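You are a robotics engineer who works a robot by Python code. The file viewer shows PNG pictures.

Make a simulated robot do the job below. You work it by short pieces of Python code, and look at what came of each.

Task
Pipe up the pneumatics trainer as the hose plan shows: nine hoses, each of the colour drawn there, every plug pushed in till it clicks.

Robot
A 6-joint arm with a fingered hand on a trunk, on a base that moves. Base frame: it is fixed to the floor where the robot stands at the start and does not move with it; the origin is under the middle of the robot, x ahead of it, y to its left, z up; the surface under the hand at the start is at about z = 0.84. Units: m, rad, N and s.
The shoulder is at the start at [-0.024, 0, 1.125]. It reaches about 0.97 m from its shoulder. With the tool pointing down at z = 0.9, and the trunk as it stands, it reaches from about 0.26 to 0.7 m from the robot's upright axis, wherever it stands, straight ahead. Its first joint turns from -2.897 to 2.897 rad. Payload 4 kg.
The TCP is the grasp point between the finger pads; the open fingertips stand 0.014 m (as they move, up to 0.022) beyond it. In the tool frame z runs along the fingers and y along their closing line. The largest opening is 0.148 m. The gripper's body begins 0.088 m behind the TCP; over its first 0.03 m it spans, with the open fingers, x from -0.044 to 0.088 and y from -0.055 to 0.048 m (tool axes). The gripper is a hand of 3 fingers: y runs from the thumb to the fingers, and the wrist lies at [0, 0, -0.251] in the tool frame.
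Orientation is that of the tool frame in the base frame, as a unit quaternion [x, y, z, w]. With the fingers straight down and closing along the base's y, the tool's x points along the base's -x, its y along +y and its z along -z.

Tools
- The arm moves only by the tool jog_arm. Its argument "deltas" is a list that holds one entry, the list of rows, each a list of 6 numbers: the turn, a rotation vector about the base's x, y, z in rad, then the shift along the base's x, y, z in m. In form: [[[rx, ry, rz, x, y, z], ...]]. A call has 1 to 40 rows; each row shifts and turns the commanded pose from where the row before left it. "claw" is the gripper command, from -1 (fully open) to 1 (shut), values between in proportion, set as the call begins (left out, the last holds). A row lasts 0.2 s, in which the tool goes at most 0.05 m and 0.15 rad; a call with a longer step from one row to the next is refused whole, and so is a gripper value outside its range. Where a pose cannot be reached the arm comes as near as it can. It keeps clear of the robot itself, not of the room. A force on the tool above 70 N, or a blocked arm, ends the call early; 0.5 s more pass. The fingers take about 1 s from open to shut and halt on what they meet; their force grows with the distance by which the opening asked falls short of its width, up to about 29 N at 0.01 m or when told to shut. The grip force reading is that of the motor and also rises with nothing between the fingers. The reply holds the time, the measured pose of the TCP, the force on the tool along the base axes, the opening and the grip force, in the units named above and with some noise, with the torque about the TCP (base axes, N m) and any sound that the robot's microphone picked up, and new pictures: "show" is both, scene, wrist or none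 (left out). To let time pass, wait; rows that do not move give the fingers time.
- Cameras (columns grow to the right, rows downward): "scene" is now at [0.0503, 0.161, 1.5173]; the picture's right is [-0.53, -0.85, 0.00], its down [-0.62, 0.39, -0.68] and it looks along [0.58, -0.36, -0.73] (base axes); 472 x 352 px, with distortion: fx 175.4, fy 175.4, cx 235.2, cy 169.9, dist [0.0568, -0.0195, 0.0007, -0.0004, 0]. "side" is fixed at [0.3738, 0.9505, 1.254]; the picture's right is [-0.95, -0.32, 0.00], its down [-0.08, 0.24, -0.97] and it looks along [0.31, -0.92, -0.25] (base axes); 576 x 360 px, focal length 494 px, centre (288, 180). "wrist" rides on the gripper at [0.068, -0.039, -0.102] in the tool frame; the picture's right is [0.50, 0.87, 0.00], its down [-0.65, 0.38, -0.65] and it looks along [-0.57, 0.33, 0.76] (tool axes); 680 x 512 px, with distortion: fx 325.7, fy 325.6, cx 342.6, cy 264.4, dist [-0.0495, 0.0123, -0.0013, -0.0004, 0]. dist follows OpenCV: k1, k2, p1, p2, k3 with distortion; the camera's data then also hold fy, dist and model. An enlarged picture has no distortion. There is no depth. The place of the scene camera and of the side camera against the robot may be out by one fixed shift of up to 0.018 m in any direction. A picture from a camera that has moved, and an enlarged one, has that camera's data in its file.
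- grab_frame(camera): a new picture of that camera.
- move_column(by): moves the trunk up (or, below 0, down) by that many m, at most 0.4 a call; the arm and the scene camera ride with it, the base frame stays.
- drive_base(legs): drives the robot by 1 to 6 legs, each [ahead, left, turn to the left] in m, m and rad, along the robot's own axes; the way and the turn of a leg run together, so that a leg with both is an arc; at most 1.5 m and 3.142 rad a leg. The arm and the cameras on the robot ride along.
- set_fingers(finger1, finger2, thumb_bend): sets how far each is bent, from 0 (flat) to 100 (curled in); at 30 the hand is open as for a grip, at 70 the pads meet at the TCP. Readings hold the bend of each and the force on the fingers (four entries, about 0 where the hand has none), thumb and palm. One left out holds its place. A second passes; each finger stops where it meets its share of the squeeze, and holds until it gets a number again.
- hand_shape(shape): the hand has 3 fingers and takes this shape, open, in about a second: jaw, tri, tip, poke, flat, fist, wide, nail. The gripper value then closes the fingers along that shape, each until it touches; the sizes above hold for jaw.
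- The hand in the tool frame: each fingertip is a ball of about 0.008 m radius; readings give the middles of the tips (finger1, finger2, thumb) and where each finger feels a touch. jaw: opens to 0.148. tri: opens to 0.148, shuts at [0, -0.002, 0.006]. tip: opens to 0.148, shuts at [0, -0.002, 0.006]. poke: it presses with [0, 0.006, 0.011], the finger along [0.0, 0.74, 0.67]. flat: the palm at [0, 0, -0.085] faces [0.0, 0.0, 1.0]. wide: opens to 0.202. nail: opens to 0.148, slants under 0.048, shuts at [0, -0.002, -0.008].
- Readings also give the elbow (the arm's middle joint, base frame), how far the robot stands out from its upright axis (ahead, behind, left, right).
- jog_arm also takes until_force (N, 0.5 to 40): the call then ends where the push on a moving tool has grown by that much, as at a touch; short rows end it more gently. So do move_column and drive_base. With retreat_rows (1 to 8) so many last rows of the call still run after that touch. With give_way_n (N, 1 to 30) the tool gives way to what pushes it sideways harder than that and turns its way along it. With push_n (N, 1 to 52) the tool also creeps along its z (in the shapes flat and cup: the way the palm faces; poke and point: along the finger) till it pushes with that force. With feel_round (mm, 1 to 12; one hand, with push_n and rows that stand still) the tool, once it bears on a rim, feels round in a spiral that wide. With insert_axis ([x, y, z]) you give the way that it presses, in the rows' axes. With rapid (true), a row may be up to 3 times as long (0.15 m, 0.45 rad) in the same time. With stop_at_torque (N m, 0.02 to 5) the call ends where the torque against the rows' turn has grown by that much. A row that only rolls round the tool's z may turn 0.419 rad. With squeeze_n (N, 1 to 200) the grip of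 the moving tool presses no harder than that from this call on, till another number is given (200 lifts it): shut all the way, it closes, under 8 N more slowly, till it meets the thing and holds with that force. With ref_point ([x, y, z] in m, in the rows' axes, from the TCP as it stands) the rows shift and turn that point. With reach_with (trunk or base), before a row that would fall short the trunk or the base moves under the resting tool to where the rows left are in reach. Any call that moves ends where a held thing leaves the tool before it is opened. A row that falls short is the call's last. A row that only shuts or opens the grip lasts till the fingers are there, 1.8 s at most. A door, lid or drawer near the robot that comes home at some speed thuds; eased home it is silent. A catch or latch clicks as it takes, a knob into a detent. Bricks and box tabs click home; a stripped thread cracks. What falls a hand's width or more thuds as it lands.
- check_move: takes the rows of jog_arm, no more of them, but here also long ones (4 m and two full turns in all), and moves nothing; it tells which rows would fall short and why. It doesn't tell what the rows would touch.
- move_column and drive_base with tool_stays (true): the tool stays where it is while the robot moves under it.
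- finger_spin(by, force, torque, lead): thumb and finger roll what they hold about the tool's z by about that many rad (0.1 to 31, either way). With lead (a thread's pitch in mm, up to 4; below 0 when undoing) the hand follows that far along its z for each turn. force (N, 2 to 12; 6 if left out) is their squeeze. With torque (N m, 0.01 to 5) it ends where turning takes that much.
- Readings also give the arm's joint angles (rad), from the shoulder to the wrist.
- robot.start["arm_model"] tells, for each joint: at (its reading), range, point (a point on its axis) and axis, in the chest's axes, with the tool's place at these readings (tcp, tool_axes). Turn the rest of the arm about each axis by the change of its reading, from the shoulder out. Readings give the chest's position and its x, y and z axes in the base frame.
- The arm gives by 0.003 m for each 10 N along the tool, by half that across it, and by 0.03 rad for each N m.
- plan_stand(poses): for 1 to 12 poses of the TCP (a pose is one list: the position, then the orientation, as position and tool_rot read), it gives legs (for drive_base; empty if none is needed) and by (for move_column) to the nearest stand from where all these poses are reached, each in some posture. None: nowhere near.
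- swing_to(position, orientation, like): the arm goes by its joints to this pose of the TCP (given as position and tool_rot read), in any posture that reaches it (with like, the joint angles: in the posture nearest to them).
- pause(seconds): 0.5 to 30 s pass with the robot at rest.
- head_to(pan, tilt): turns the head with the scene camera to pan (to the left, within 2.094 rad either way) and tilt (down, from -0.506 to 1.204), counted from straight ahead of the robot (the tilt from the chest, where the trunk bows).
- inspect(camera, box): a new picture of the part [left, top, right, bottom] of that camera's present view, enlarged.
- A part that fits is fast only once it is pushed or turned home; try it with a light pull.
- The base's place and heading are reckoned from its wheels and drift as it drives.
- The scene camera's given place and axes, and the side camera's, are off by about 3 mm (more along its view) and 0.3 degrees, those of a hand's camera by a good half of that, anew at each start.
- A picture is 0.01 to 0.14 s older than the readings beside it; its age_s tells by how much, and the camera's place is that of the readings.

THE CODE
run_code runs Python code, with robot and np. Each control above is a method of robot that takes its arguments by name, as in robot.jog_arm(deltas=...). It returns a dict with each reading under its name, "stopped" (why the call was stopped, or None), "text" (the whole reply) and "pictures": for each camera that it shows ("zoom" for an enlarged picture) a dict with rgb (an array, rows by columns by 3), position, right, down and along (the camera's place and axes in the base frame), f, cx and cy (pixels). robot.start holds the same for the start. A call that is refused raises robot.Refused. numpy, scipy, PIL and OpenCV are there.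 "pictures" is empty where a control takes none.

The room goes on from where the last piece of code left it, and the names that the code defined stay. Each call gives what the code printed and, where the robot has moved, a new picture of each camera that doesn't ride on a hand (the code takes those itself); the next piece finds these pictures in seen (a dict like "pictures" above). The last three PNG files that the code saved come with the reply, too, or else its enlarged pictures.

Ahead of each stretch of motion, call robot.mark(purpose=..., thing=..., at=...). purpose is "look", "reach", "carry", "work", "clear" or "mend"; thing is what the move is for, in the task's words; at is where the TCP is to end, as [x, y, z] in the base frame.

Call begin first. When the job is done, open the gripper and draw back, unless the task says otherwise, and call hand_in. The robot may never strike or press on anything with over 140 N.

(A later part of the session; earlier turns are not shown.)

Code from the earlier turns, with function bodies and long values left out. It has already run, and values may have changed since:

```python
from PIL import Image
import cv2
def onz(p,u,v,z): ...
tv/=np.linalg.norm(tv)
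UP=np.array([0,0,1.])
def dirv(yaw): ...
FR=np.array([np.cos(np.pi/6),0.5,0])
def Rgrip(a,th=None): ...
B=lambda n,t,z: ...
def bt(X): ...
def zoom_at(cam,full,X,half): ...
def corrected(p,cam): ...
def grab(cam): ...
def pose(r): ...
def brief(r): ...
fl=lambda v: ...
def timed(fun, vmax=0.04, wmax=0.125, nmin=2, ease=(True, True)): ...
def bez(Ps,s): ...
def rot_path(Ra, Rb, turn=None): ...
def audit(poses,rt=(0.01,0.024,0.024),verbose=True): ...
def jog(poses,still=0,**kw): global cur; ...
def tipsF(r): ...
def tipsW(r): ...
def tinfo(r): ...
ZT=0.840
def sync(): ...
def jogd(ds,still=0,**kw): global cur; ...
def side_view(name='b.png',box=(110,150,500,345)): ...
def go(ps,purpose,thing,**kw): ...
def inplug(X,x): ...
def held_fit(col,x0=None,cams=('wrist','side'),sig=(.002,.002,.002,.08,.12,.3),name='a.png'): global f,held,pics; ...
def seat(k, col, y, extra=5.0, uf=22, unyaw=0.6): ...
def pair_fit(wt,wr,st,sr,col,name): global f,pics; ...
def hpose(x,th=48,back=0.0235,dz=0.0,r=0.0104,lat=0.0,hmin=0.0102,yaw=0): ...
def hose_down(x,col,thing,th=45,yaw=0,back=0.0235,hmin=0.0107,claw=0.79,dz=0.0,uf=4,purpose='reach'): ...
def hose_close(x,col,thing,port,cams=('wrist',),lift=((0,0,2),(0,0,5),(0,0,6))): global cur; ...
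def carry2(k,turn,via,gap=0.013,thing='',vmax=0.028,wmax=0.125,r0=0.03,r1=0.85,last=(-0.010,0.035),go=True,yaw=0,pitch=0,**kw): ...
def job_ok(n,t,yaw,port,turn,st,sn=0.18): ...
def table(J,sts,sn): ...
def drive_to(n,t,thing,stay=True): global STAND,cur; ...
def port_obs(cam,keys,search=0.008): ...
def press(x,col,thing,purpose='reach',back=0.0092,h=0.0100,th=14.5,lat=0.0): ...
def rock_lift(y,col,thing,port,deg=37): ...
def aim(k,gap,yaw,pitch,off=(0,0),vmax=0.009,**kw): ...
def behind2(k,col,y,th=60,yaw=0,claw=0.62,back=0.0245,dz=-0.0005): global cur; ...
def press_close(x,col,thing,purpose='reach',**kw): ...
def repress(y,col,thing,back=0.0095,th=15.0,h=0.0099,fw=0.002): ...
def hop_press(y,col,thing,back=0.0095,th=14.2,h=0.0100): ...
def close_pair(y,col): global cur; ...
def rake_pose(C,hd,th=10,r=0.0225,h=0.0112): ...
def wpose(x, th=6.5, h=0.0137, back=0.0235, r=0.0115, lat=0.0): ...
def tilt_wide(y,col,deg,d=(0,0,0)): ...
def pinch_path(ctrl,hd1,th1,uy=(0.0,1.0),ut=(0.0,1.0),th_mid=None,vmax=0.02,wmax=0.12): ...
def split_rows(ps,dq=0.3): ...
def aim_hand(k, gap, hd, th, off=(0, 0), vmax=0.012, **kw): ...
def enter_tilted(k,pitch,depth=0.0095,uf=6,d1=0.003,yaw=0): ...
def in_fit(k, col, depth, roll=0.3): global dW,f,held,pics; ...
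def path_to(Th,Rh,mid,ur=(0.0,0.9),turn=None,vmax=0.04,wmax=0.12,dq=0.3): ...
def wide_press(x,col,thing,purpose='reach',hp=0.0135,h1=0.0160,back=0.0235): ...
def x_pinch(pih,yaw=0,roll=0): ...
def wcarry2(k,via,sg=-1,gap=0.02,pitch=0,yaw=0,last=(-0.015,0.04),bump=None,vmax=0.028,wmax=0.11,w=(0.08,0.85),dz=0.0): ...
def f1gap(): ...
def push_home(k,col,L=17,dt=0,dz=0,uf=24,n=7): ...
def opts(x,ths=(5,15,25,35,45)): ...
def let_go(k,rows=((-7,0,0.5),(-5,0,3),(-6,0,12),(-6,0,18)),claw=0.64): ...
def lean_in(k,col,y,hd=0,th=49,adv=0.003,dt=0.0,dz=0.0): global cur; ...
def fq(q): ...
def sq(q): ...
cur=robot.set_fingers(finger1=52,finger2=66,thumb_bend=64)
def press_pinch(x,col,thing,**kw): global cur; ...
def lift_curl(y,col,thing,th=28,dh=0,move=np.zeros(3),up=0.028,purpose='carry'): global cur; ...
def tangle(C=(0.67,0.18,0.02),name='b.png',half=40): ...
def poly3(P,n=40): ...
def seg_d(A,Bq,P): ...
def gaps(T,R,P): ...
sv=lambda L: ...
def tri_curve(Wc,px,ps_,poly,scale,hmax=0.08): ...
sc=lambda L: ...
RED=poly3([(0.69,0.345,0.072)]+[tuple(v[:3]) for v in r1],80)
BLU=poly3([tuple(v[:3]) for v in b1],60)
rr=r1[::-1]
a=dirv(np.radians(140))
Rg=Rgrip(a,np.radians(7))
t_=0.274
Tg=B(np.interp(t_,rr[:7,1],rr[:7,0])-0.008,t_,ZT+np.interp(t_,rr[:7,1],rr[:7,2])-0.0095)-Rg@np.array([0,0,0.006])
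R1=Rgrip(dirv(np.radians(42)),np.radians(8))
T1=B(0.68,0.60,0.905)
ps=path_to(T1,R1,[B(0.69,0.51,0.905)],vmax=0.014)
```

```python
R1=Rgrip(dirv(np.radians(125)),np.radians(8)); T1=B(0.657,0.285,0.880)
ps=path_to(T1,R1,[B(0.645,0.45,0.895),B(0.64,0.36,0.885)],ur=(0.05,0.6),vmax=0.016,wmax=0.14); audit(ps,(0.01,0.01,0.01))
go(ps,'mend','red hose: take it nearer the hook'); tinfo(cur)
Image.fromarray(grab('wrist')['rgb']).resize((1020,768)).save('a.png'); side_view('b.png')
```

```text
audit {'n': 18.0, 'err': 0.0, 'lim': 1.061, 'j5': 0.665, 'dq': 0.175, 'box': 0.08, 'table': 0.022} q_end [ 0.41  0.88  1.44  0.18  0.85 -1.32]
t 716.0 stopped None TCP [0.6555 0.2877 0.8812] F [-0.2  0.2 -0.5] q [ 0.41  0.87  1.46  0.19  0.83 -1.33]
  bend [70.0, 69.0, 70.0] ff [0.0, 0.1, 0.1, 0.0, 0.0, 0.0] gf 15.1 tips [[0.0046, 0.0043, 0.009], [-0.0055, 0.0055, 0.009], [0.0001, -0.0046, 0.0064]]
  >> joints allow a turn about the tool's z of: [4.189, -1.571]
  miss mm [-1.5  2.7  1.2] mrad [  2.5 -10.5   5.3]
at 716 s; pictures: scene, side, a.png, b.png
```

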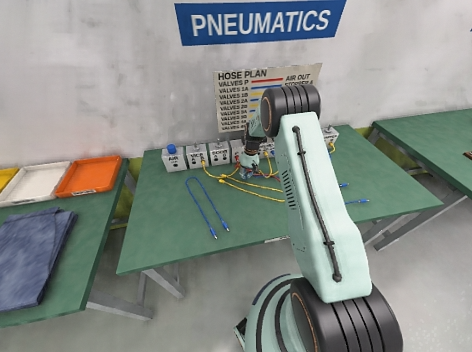

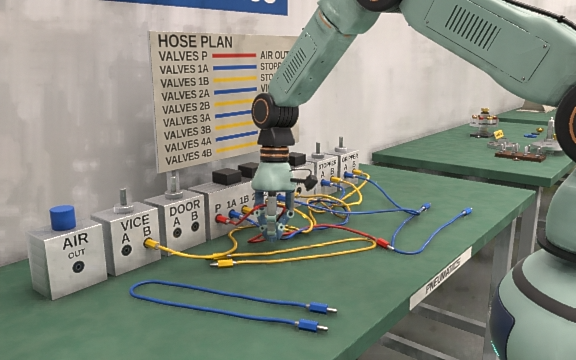

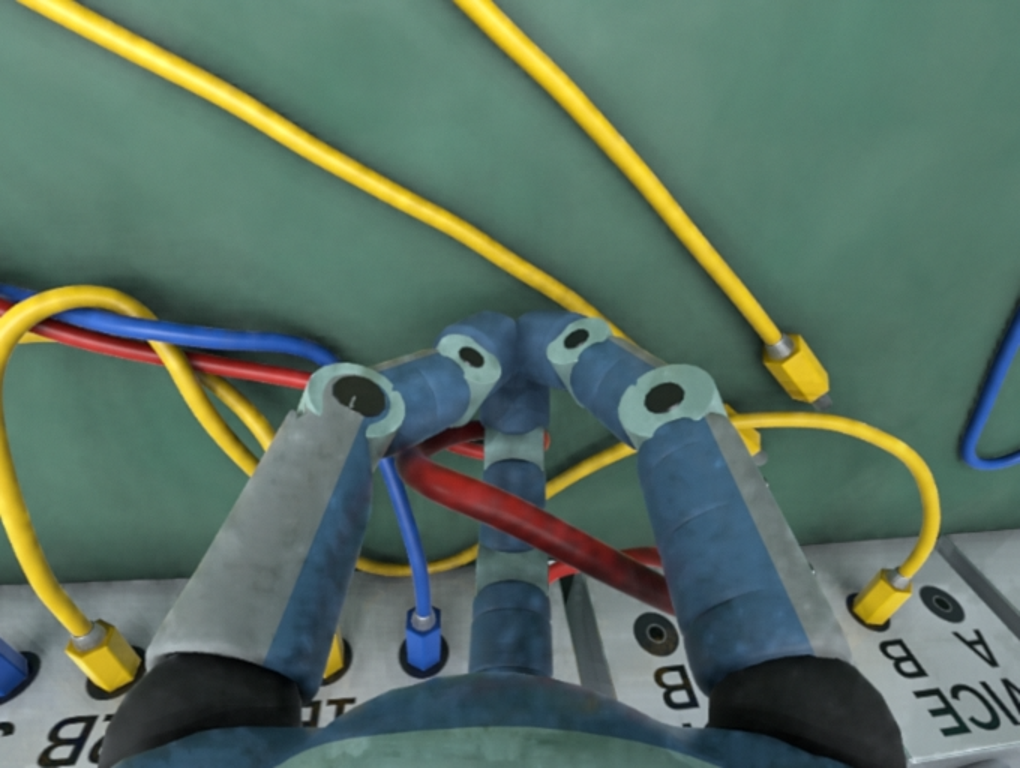

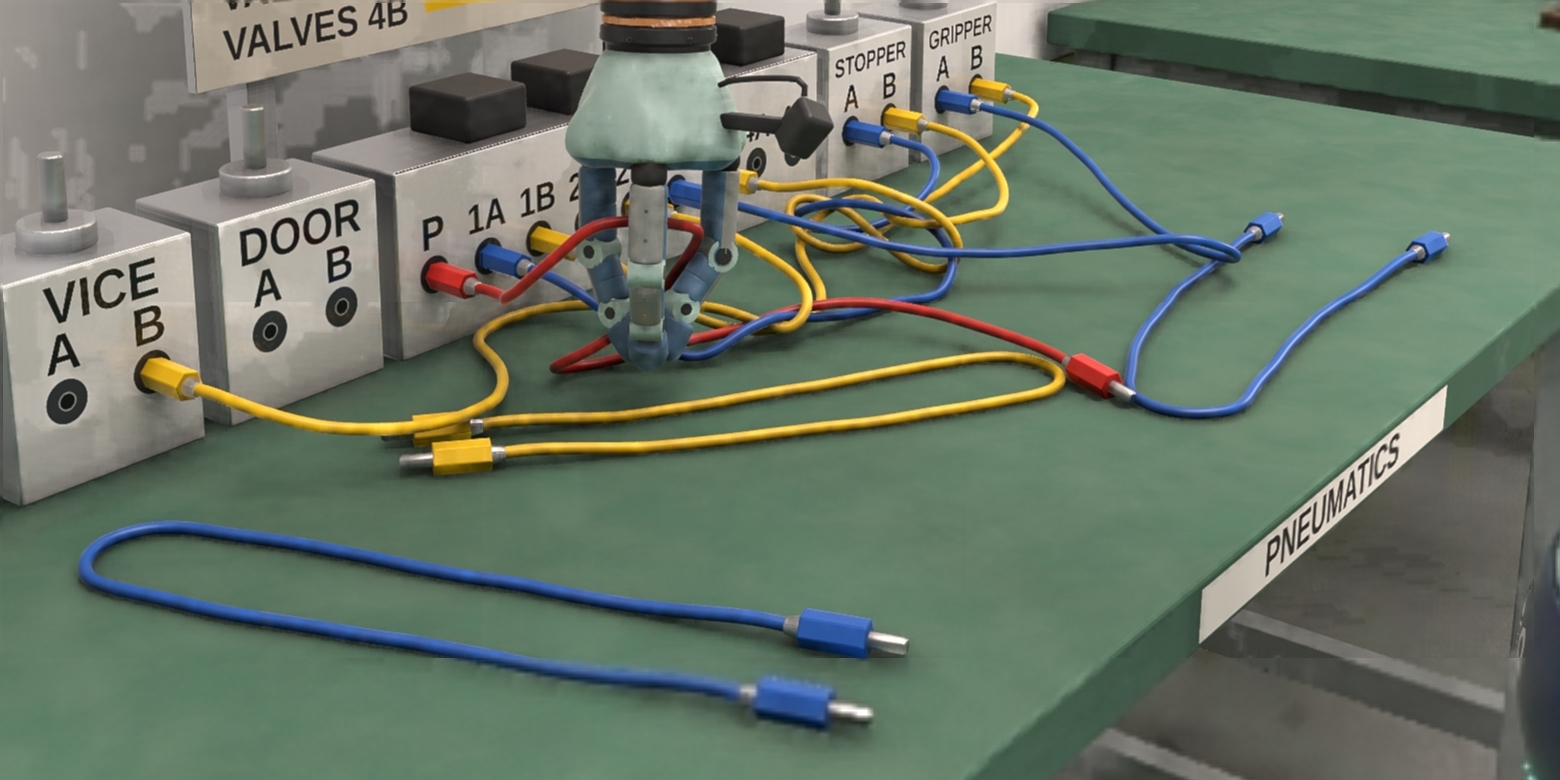

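```python
R1=Rgrip(dirv(np.radians(115)),np.radians(10)); T,R=pose(cur); ps=[(T+0.002*UP,R),(T+0.006*UP,R)]; ps+=timed(lambda s:(bez([T+0.006*UP,T+0.05*UP,B(0.645,0.285,0.955)],s),rot_path(R,R1)(s)),vmax=0.016)
go(ps,'mend','red hose: let the loop go, to pinch it nearer the hook',claw=0.5)
Image.fromarray(grab('wrist')['rgb']).resize((1020,768)).save('c.png')
Sc=grab('scene'); Dc=grab('side'); C=B(0.675,0.27,ZT+0.02)
pS=corrected(zoom_at('scene',Sc,C,30),'scene'); pD=corrected(zoom_at('side',Dc,C,40),'side')
Image.fromarray(cv2.resize(pS['rgb'],None,fx=2.5,fy=2.5,interpolation=cv2.INTER_CUBIC)).save('a.png'); Image.fromarray(cv2.resize(pD['rgb'],None,fx=2,fy=2,interpolation=cv2.INTER_CUBIC)).save('b.png')
```

```text
t 718.0 stopped None TCP [0.6442 0.2854 0.9539] F [-0.3  0.3 -0.5] q [ 0.44  0.73  1.5   0.22  0.95 -1.18]
  bend [60.0, 60.0, 60.0] ff [0.0, 0.1, 0.0, 0.0, 0.0, 0.0] gf 0.1 tips [[0.0224, 0.013, 0.0061], [-0.0237, 0.0128, 0.0052], [0.0002, -0.0264, 0.0054]]
  >> joints allow a turn about the tool's z of: [4.189, -1.745]
  miss mm [-0.8  0.4 -1.1] mrad [ 0.6  3.7 -3.2]
at 718 s; pictures: scene, side, c.png, a.png, b.png
```

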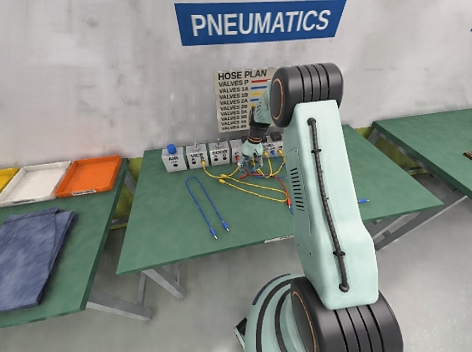

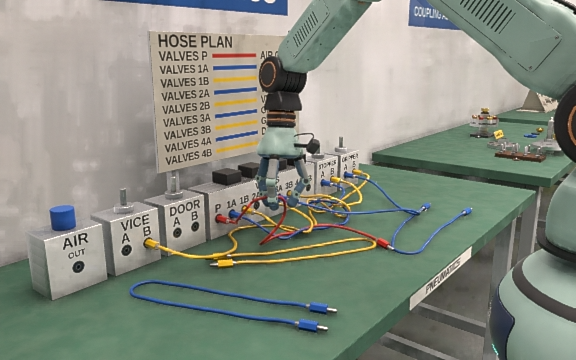

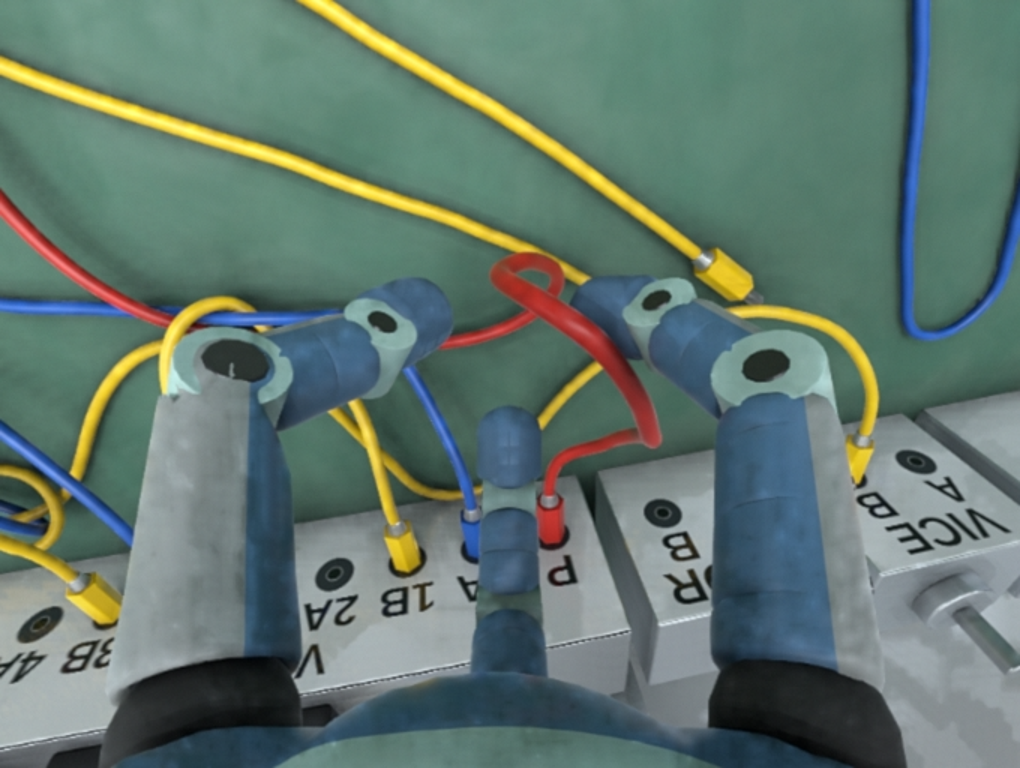

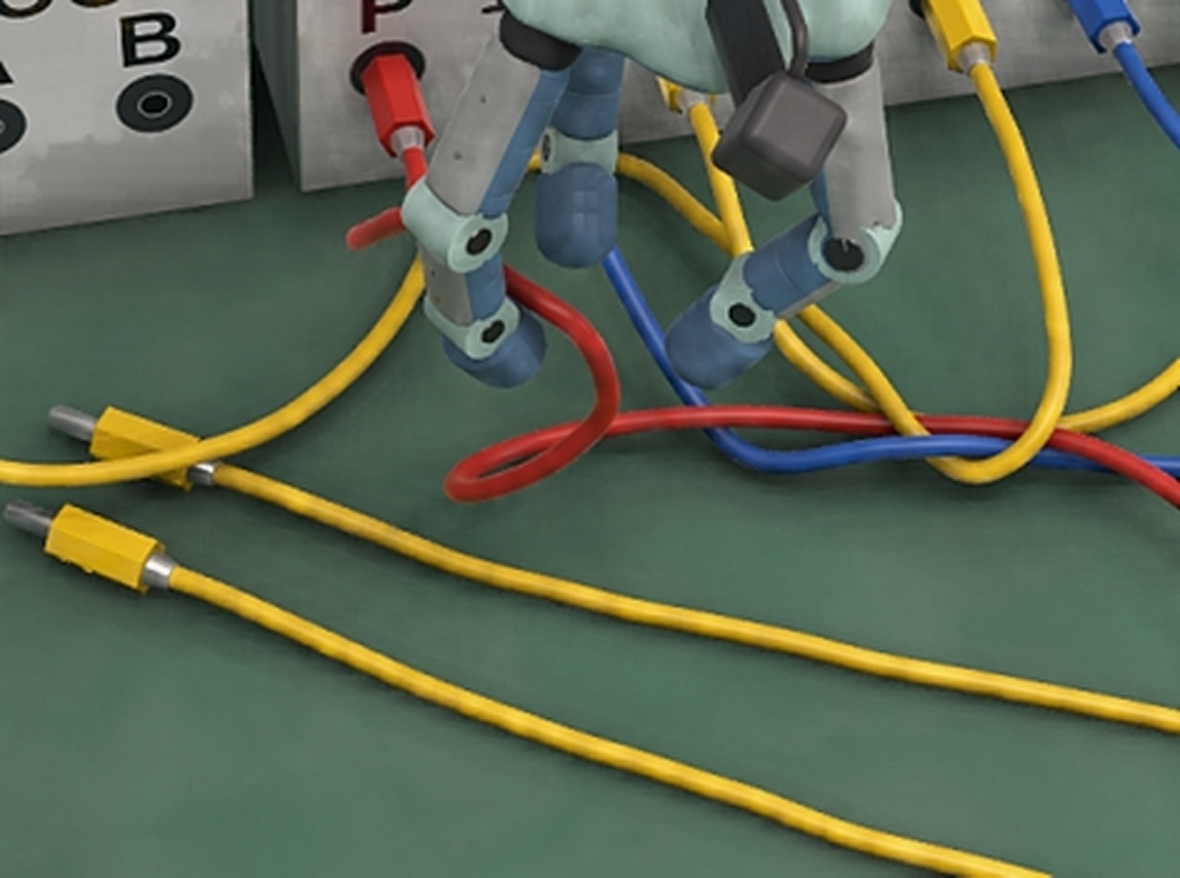

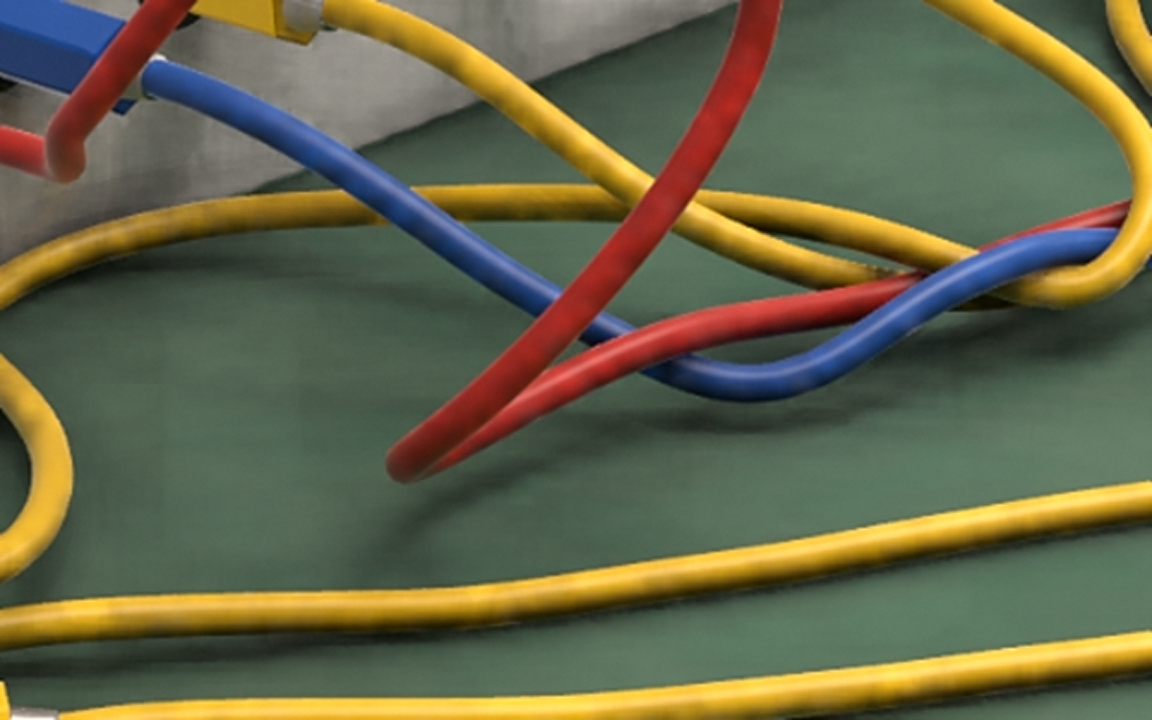

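```python
k=2.5
r1=tri_curve(pS,sc([(470,465),(520,445),(580,428),(640,418),(700,415),(780,417),(860,420)]),pD,[(420,470),(470,440),(520,405),(580,375),(640,350),(700,328),(780,312),(880,295),(930,280)],2); print(r1)
r2=tri_curve(pS,sc([(470,492),(520,478),(570,448),(600,415),(607,380)]),pD,[(400,465),(450,425),(520,365),(580,300),(640,230),(700,150),(745,60),(760,0)],2,hmax=0.12); print(r2)
b1=tri_curve(pS,sc([(620,275),(650,335),(690,395),(735,447),(780,460),(840,452),(900,447)]),pD,[(160,78),(260,130),(360,185),(460,250),(560,310),(660,365),(740,385),(810,370),(880,330),(960,275),(1050,245)],2); print(b1)
```

```text
[[ 0.6754  0.3082  0.0185 10.9116]
 [ 0.6887  0.2909  0.008   2.2512]
 [ 0.6922  0.2731  0.007   0.1711]
 [ 0.6885  0.2573  0.0115  0.0574]
 [ 0.684   0.2417  0.014   0.2874]
 [ 0.6788  0.2206  0.014   0.2177]
 [ 0.6754  0.1986  0.0115  0.563 ]]
[[0.5906 0.3299 0.1085 0.2347]
 [0.6147 0.3113 0.082  0.0485]
 [0.631  0.2942 0.071  0.0284]
 [0.681  0.2712 0.024  0.0964]
 [0.7143 0.2593 0.     8.7391]]
[[0.7254 0.2542 0.03   0.4937]
 [0.7083 0.2498 0.0225 0.6114]
 [0.6922 0.2422 0.0135 0.5792]
 [0.6763 0.2335 0.0075 0.4557]
 [0.6688 0.223  0.008  0.3176]
 [0.6649 0.2076 0.012  0.2149]
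 [0.6575 0.1939 0.019  0.4697]]
at 718 s; pictures: none, as the robot has not moved
```

```python
Wc=grab('wrist'); w15=lambda L:[(u/1.5,v/1.5) for u,v in L]
r3=tri_curve(Wc,w15([(447,342),(480,337),(515,325),(548,298),(557,278)]),pD,[(405,470),(420,470),(470,440),(520,405),(580,375),(640,350),(700,328),(780,312),(880,295)],2); print(r3)
r4=tri_curve(Wc,w15([(447,342),(480,337),(515,325),(548,298),(557,278)]),pS,[(455,485),(470,465),(520,445),(580,428),(640,418),(700,415),(780,417)],2.5); print(r4)
r5=tri_curve(Wc,w15([(540,262),(515,263),(502,276)]),pD,[(400,465),(450,425),(520,365),(580,300),(640,230),(700,150),(745,60),(760,0)],2,hmax=0.12); print(r5); side_view('b.png')
```

```text
[[0.688  0.2638 0.0115 0.2915]
 [0.6904 0.2802 0.0075 0.3979]
 [0.6849 0.2979 0.011  1.3487]
 [0.669  0.3134 0.02   0.4439]
 [0.6566 0.3165 0.0275 0.2144]]
[[0.6872 0.2639 0.013  0.0674]
 [0.6895 0.2801 0.009  0.1021]
 [0.6862 0.2982 0.0085 0.1208]
 [0.6678 0.3129 0.0225 0.0387]
 [0.6429 0.3099 0.059  0.1185]]
[[0.6362 0.3041 0.0585 0.1271]
 [0.6232 0.2915 0.0895 0.2256]
 [0.6254 0.2871 0.092  0.1038]]
at 718 s; pictures: b.png
```

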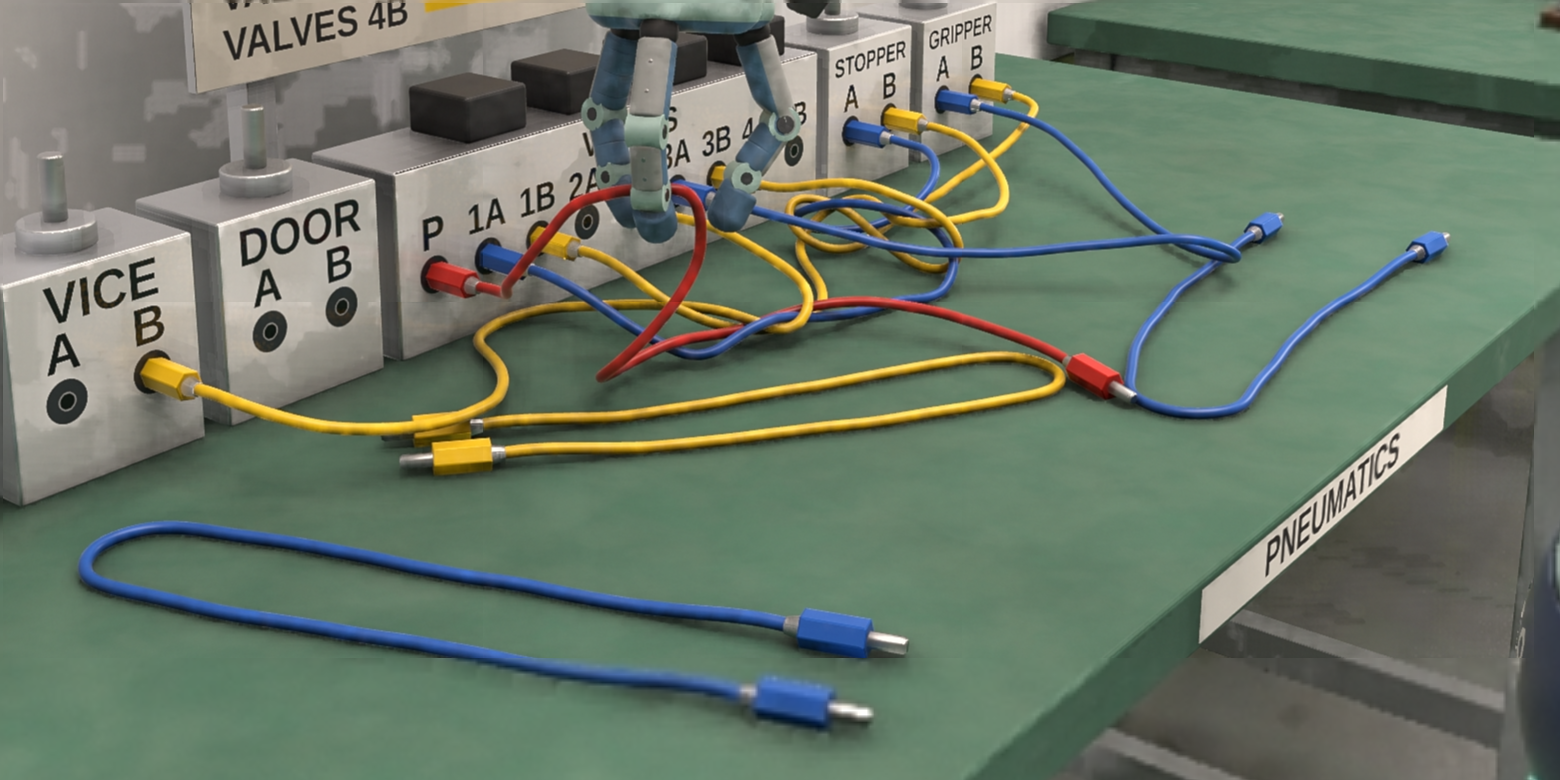

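```python
def pinch_pose(n,t,h,hd,th,r=0.0115):
    R=Rgrip(dirv(np.radians(hd)),np.radians(th)); return B(n,t,ZT+h)-R@(-0.5*r*FR+[0,0,0.006]),R
Th,Rh=pinch_pose(0.686,0.24,0.058,85,32); T,R=pose(cur)
ps=path_to(Th,Rh,[T+0.06*UP+0.008*tv,B(0.66,0.20,1.0),Th+0.02*UP-0.02*tv],ur=(0.2,0.9),vmax=0.018,wmax=0.13); audit(ps,(0.02,0.02,0.02))
robot.mark(purpose='mend',thing='red hose: pinch it near the hook',at=fl(Th)); jog(ps[:3]); jog(ps[3:],claw=0.76,squeeze_n=8); sync(); print(tipsF(cur).round(1).tolist())
Wc=grab('wrist'); Image.fromarray(Wc['rgb']).resize((1360,1024)).save('a.png'); Dc=grab('side'); pD=corrected(zoom_at('side',Dc,B(0.675,0.27,ZT+0.03),44),'side'); Image.fromarray(cv2.resize(pD['rgb'],None,fx=2,fy=2,interpolation=cv2.INTER_CUBIC)).save('b.png')
```

```text
audit {'n': 11.0, 'err': 0.0, 'lim': 0.874, 'j5': 0.964, 'dq': 0.08, 'box': 0.064, 'table': 0.045} q_end [ 0.65  0.96  1.31  0.69  1.06 -1.16]
t 719.1 stopped None TCP [0.6482 0.2687 0.9862] F [-0.1 -0.7 -0.2] q [ 0.47  0.7   1.45  0.23  1.04 -1.18]
  bend [60.0, 60.0, 60.0] ff [0.0, 0.0, 0.0, 0.0, 0.1, 0.0] gf 0.0 tips [[0.0224, 0.013, 0.0061], [-0.0237, 0.0128, 0.0052], [0.0002, -0.0264, 0.0054]]
  >> joints allow a turn about the tool's z of: [4.189, -1.745]
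  miss mm [-1.4  1.6 -1.5] mrad [ 0.4  0.6 -0.7]
t 721.3 stopped None TCP [0.6868 0.2419 0.9059] F [-0.6  0.2  0.2] q [ 0.65  0.97  1.31  0.68  1.06 -1.16]
  bend [65.0, 66.0, 65.0] ff [0.1, 0.0, 0.1, 0.0, 0.1, 0.1] gf 0.0 tips [[0.0146, 0.0088, 0.0066], [-0.0148, 0.0091, 0.0064], [-0.0002, -0.0162, 0.006]]
  >> joints allow a turn about the tool's z of: [4.014, -1.745]
  miss mm [ 0.6  0.2 -0.2] mrad [-2.2  1.5  6.2]
[[17.0, -0.3, 6.6], [-8.3, -15.3, 6.4], [-8.3, 13.9, 6.0]]
at 721 s; pictures: scene, side, a.png, b.png
```

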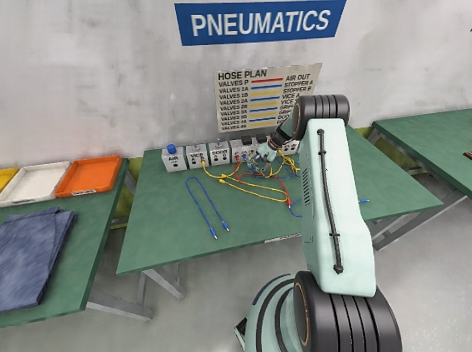

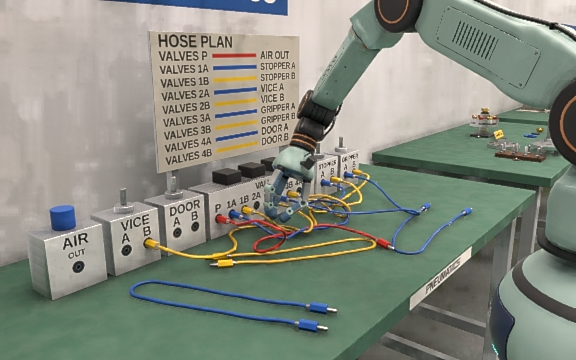

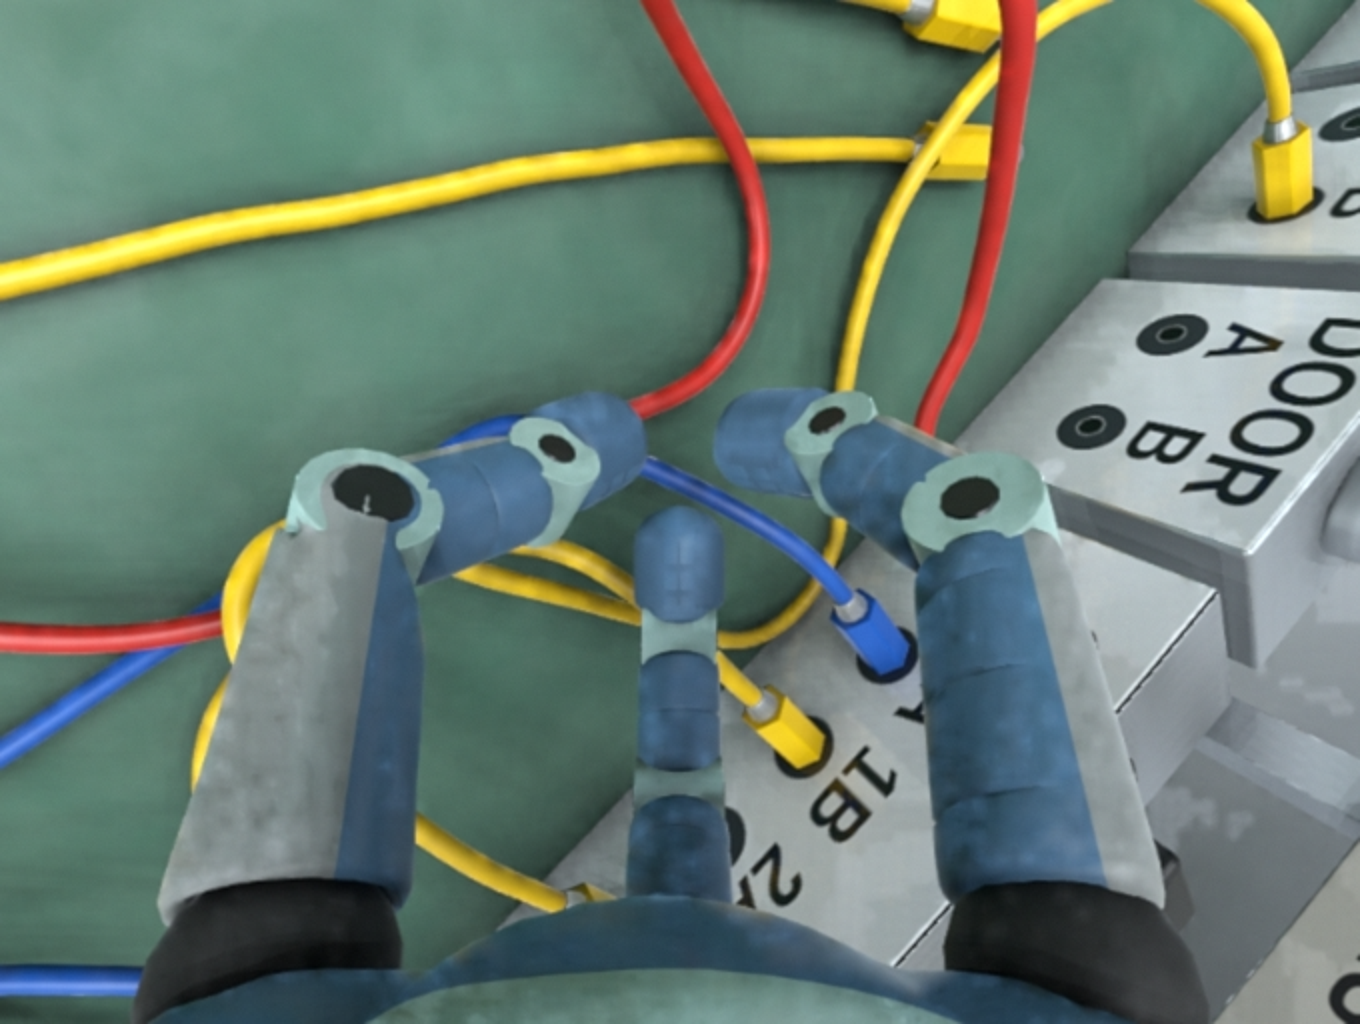

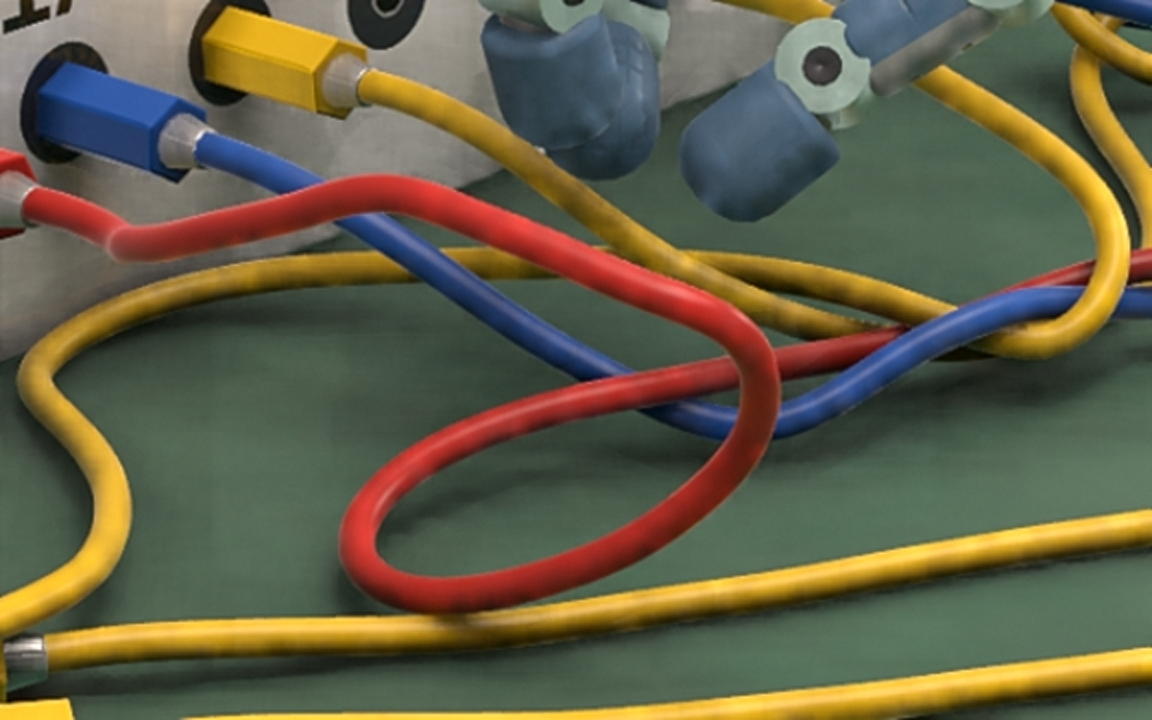

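```python
w2=lambda L:[(u/2,v/2) for u,v in L]
r3=tri_curve(Wc,w2([(640,408),(665,400),(695,384),(725,355),(750,305)]),pD,[(360,540),(370,510),(400,478),(460,440),(540,410),(620,392),(720,372),(800,357),(880,345)],2); print(r3)
b3=tri_curve(Wc,w2([(655,468),(700,492),(760,526)]),pD,[(380,228),(460,285),(540,340),(620,385),(700,417),(770,420)],2); print(b3)
```

```text
[[0.6914 0.2559 0.0145 0.2153]
 [0.6956 0.263  0.0135 0.3941]
 [0.6997 0.2732 0.0115 0.0866]
 [0.7016 0.2866 0.0085 0.3753]
 [0.6956 0.3014 0.009  1.4455]]
[[0.7052 0.2473 0.0195 0.4594]
 [0.7169 0.2514 0.0265 0.176 ]
 [0.7334 0.2565 0.036  0.2667]]
at 721 s; pictures: none, as the robot has not moved
```

```python
print(bt(onz(Dc,110+1065/4,150+360/4,ZT+0.008)))
Tg,Rg=pinch_pose(0.7005,0.2785,0.0106,92,27)
ps=path_to(Tg,Rg,[Tg+0.035*UP-0.005*tv,Tg+0.02*UP],ur=(0,0.6),vmax=0.012); audit(ps,(0.017,0.017,0.017))
RED=poly3([tuple(v[:3]) for v in r3]); BLU=poly3([(0.684,0.238,0.011)]+[tuple(v[:3]) for v in b3]); print(gaps(Tg,Rg,RED).round(1),gaps(Tg,Rg,BLU).round(1))
if go(ps,'mend','red hose: pinch it near the hook'):
    Image.fromarray(grab('wrist')['rgb']).resize((1020,768)).save('c.png'); print(((tipsW(cur)[:,2]-ZT)*1e3).round(1))
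    cur=robot.set_fingers(finger1=64,finger2=72,thumb_bend=72); brief(cur); print(tipsF(cur).round(1).tolist())
    Image.fromarray(grab('wrist')['rgb']).resize((1020,768)).save('a.png'); tangle(C=(0.69,0.27,0.02),name='b.png',half=36)
```

```text
[0.5096 0.1122 0.848 ]
audit {'n': 8.0, 'err': 0.0, 'lim': 0.946, 'j5': 1.009, 'dq': 0.031, 'box': 0.044, 'table': -0.001} q_end [ 0.55  1.07  1.21  0.6   1.01 -1.13]
[ 0.  18.5  4.3 19.2  1.   6. ] [38.9 45.8  3.2 -3.2 12.8 12.5]
t 723.4 stopped None TCP [0.7002 0.2795 0.862 ] F [ 1.7 -1.8  6.9] q [ 0.55  1.05  1.23  0.6   0.99 -1.13]
  bend [65.0, 65.0, 65.0] ff [0.1, 0.0, 0.0, 0.0, 0.0, 0.0] gf 0.1 tips [[0.0146, 0.0088, 0.0066], [-0.0134, 0.01, 0.0058], [-0.0002, -0.0162, 0.006]]
  >> joints allow a turn about the tool's z of: [4.014, -1.745]
  miss mm [-0.3 -1.4  3.4] mrad [ -7.7 -12.1  -2.2]
[23.  13.4 12.1]
t 725.8 stopped None TCP [0.7014 0.2806 0.859 ] F [ 0.7 -0.6  4.9] q [ 0.55  1.06  1.22  0.6   1.   -1.13]
  bend [64.0, 69.0, 72.0] ff [0.1, 0.0, 0.0, 0.0, 0.0, 0.0] gf 0.1 tips [[0.0175, 0.0098, 0.006], [-0.0082, 0.007, 0.0058], [0.0004, -0.0051, 0.0038]]
  >> mean force: [1.15, -2.44, 6.02]
[[20.1, 0.3, 6.0], [-3.6, -10.2, 5.8], [-2.2, 4.6, 3.8]]
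at 726 s; pictures: scene, side, c.png, a.png, b.png
```

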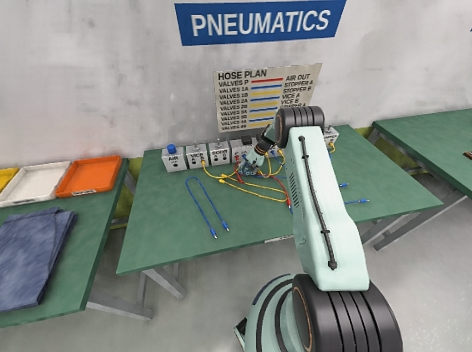

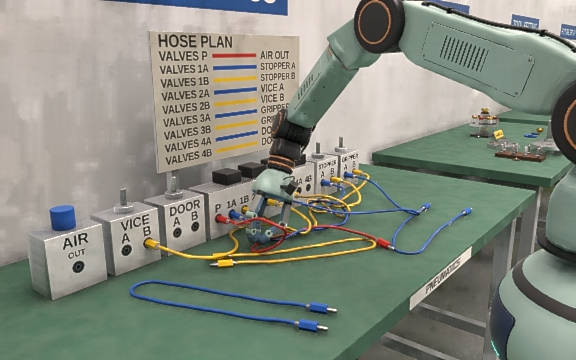

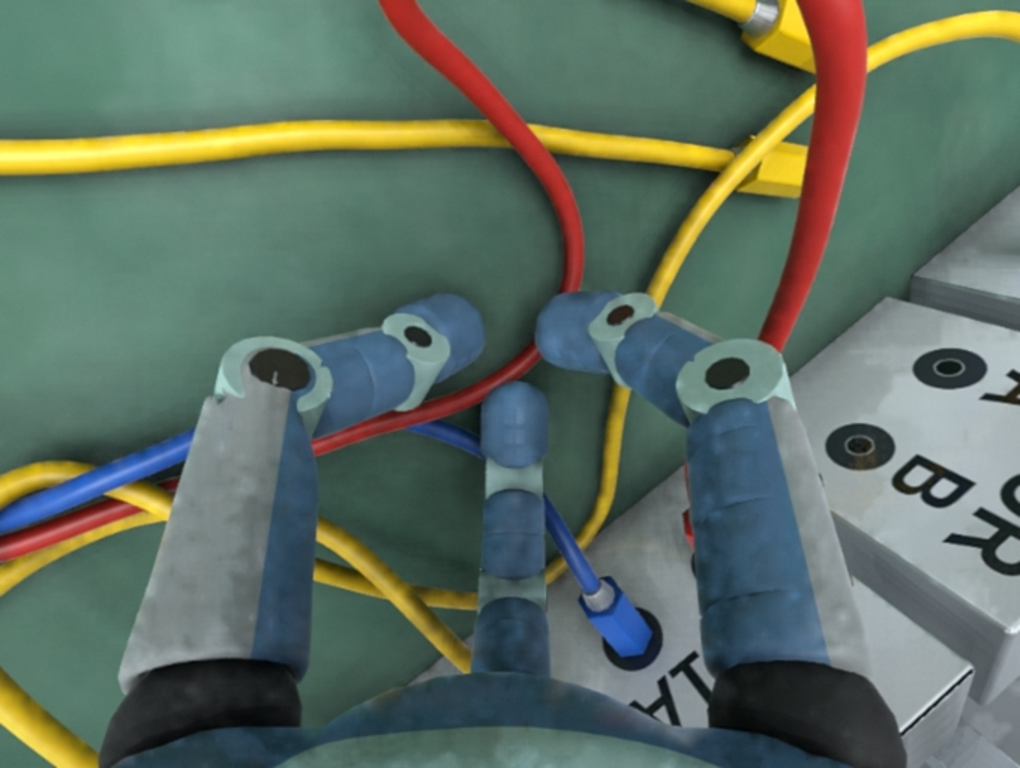

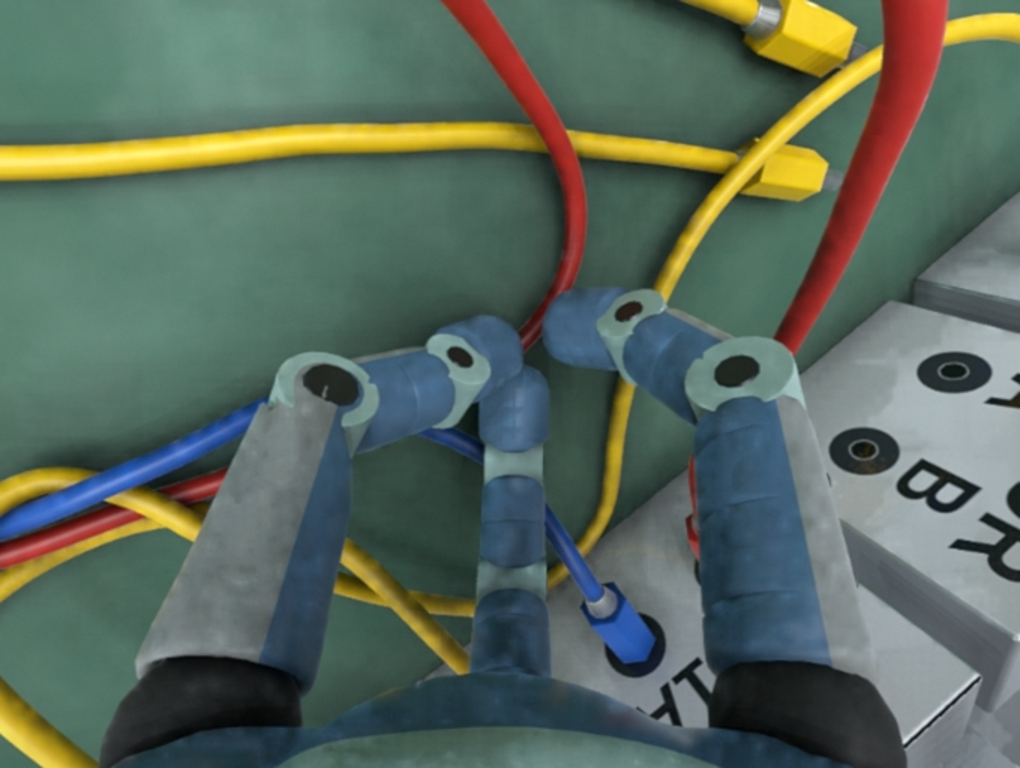

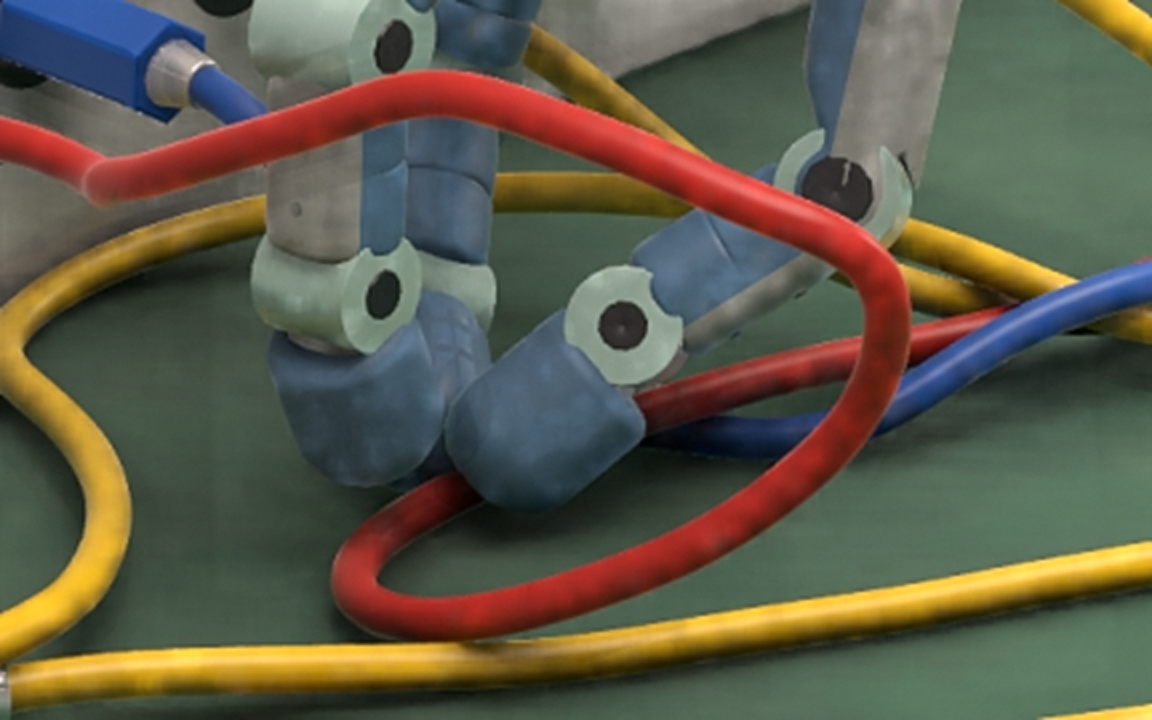

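```python
T,R=pose(cur); R1=Rgrip(dirv(np.radians(110)),np.radians(25)); ps=path_to(B(0.695,0.262,0.905),R1,[T+0.025*UP-0.005*tv],vmax=0.014)
go(ps,'mend','red hose: pinch it at the raised fold',claw=0.66)
Wc=grab('wrist'); Image.fromarray(Wc['rgb']).resize((1360,1024)).save('c.png')
Sc=grab('scene'); Dc=grab('side'); C=B(0.665,0.31,ZT+0.025)
pS=corrected(zoom_at('scene',Sc,C,30),'scene'); pD=corrected(zoom_at('side',Dc,C,44),'side')
Image.fromarray(cv2.resize(pS['rgb'],None,fx=2.5,fy=2.5,interpolation=cv2.INTER_CUBIC)).save('a.png'); Image.fromarray(cv2.resize(pD['rgb'],None,fx=2,fy=2,interpolation=cv2.INTER_CUBIC)).save('b.png')
```

```text
t 727.6 stopped None TCP [0.6938 0.2624 0.9033] F [ 0.5 -0.2  0.6] q [ 0.55  1.06  1.07  0.43  1.24 -1.27]
  bend [63.0, 62.0, 63.0] ff [0.1, 0.0, 0.0, 0.0, 0.1, 0.1] gf 0.1 tips [[0.0172, 0.0118, 0.006], [-0.0196, 0.0107, 0.0058], [-0.0005, -0.0209, 0.0065]]
  >> joints allow a turn about the tool's z of: [4.189, -1.745]
  miss mm [-1.2  0.4 -1.7] mrad [1.  8.  2.7]
at 728 s; pictures: scene, side, c.png, a.png, b.png
```

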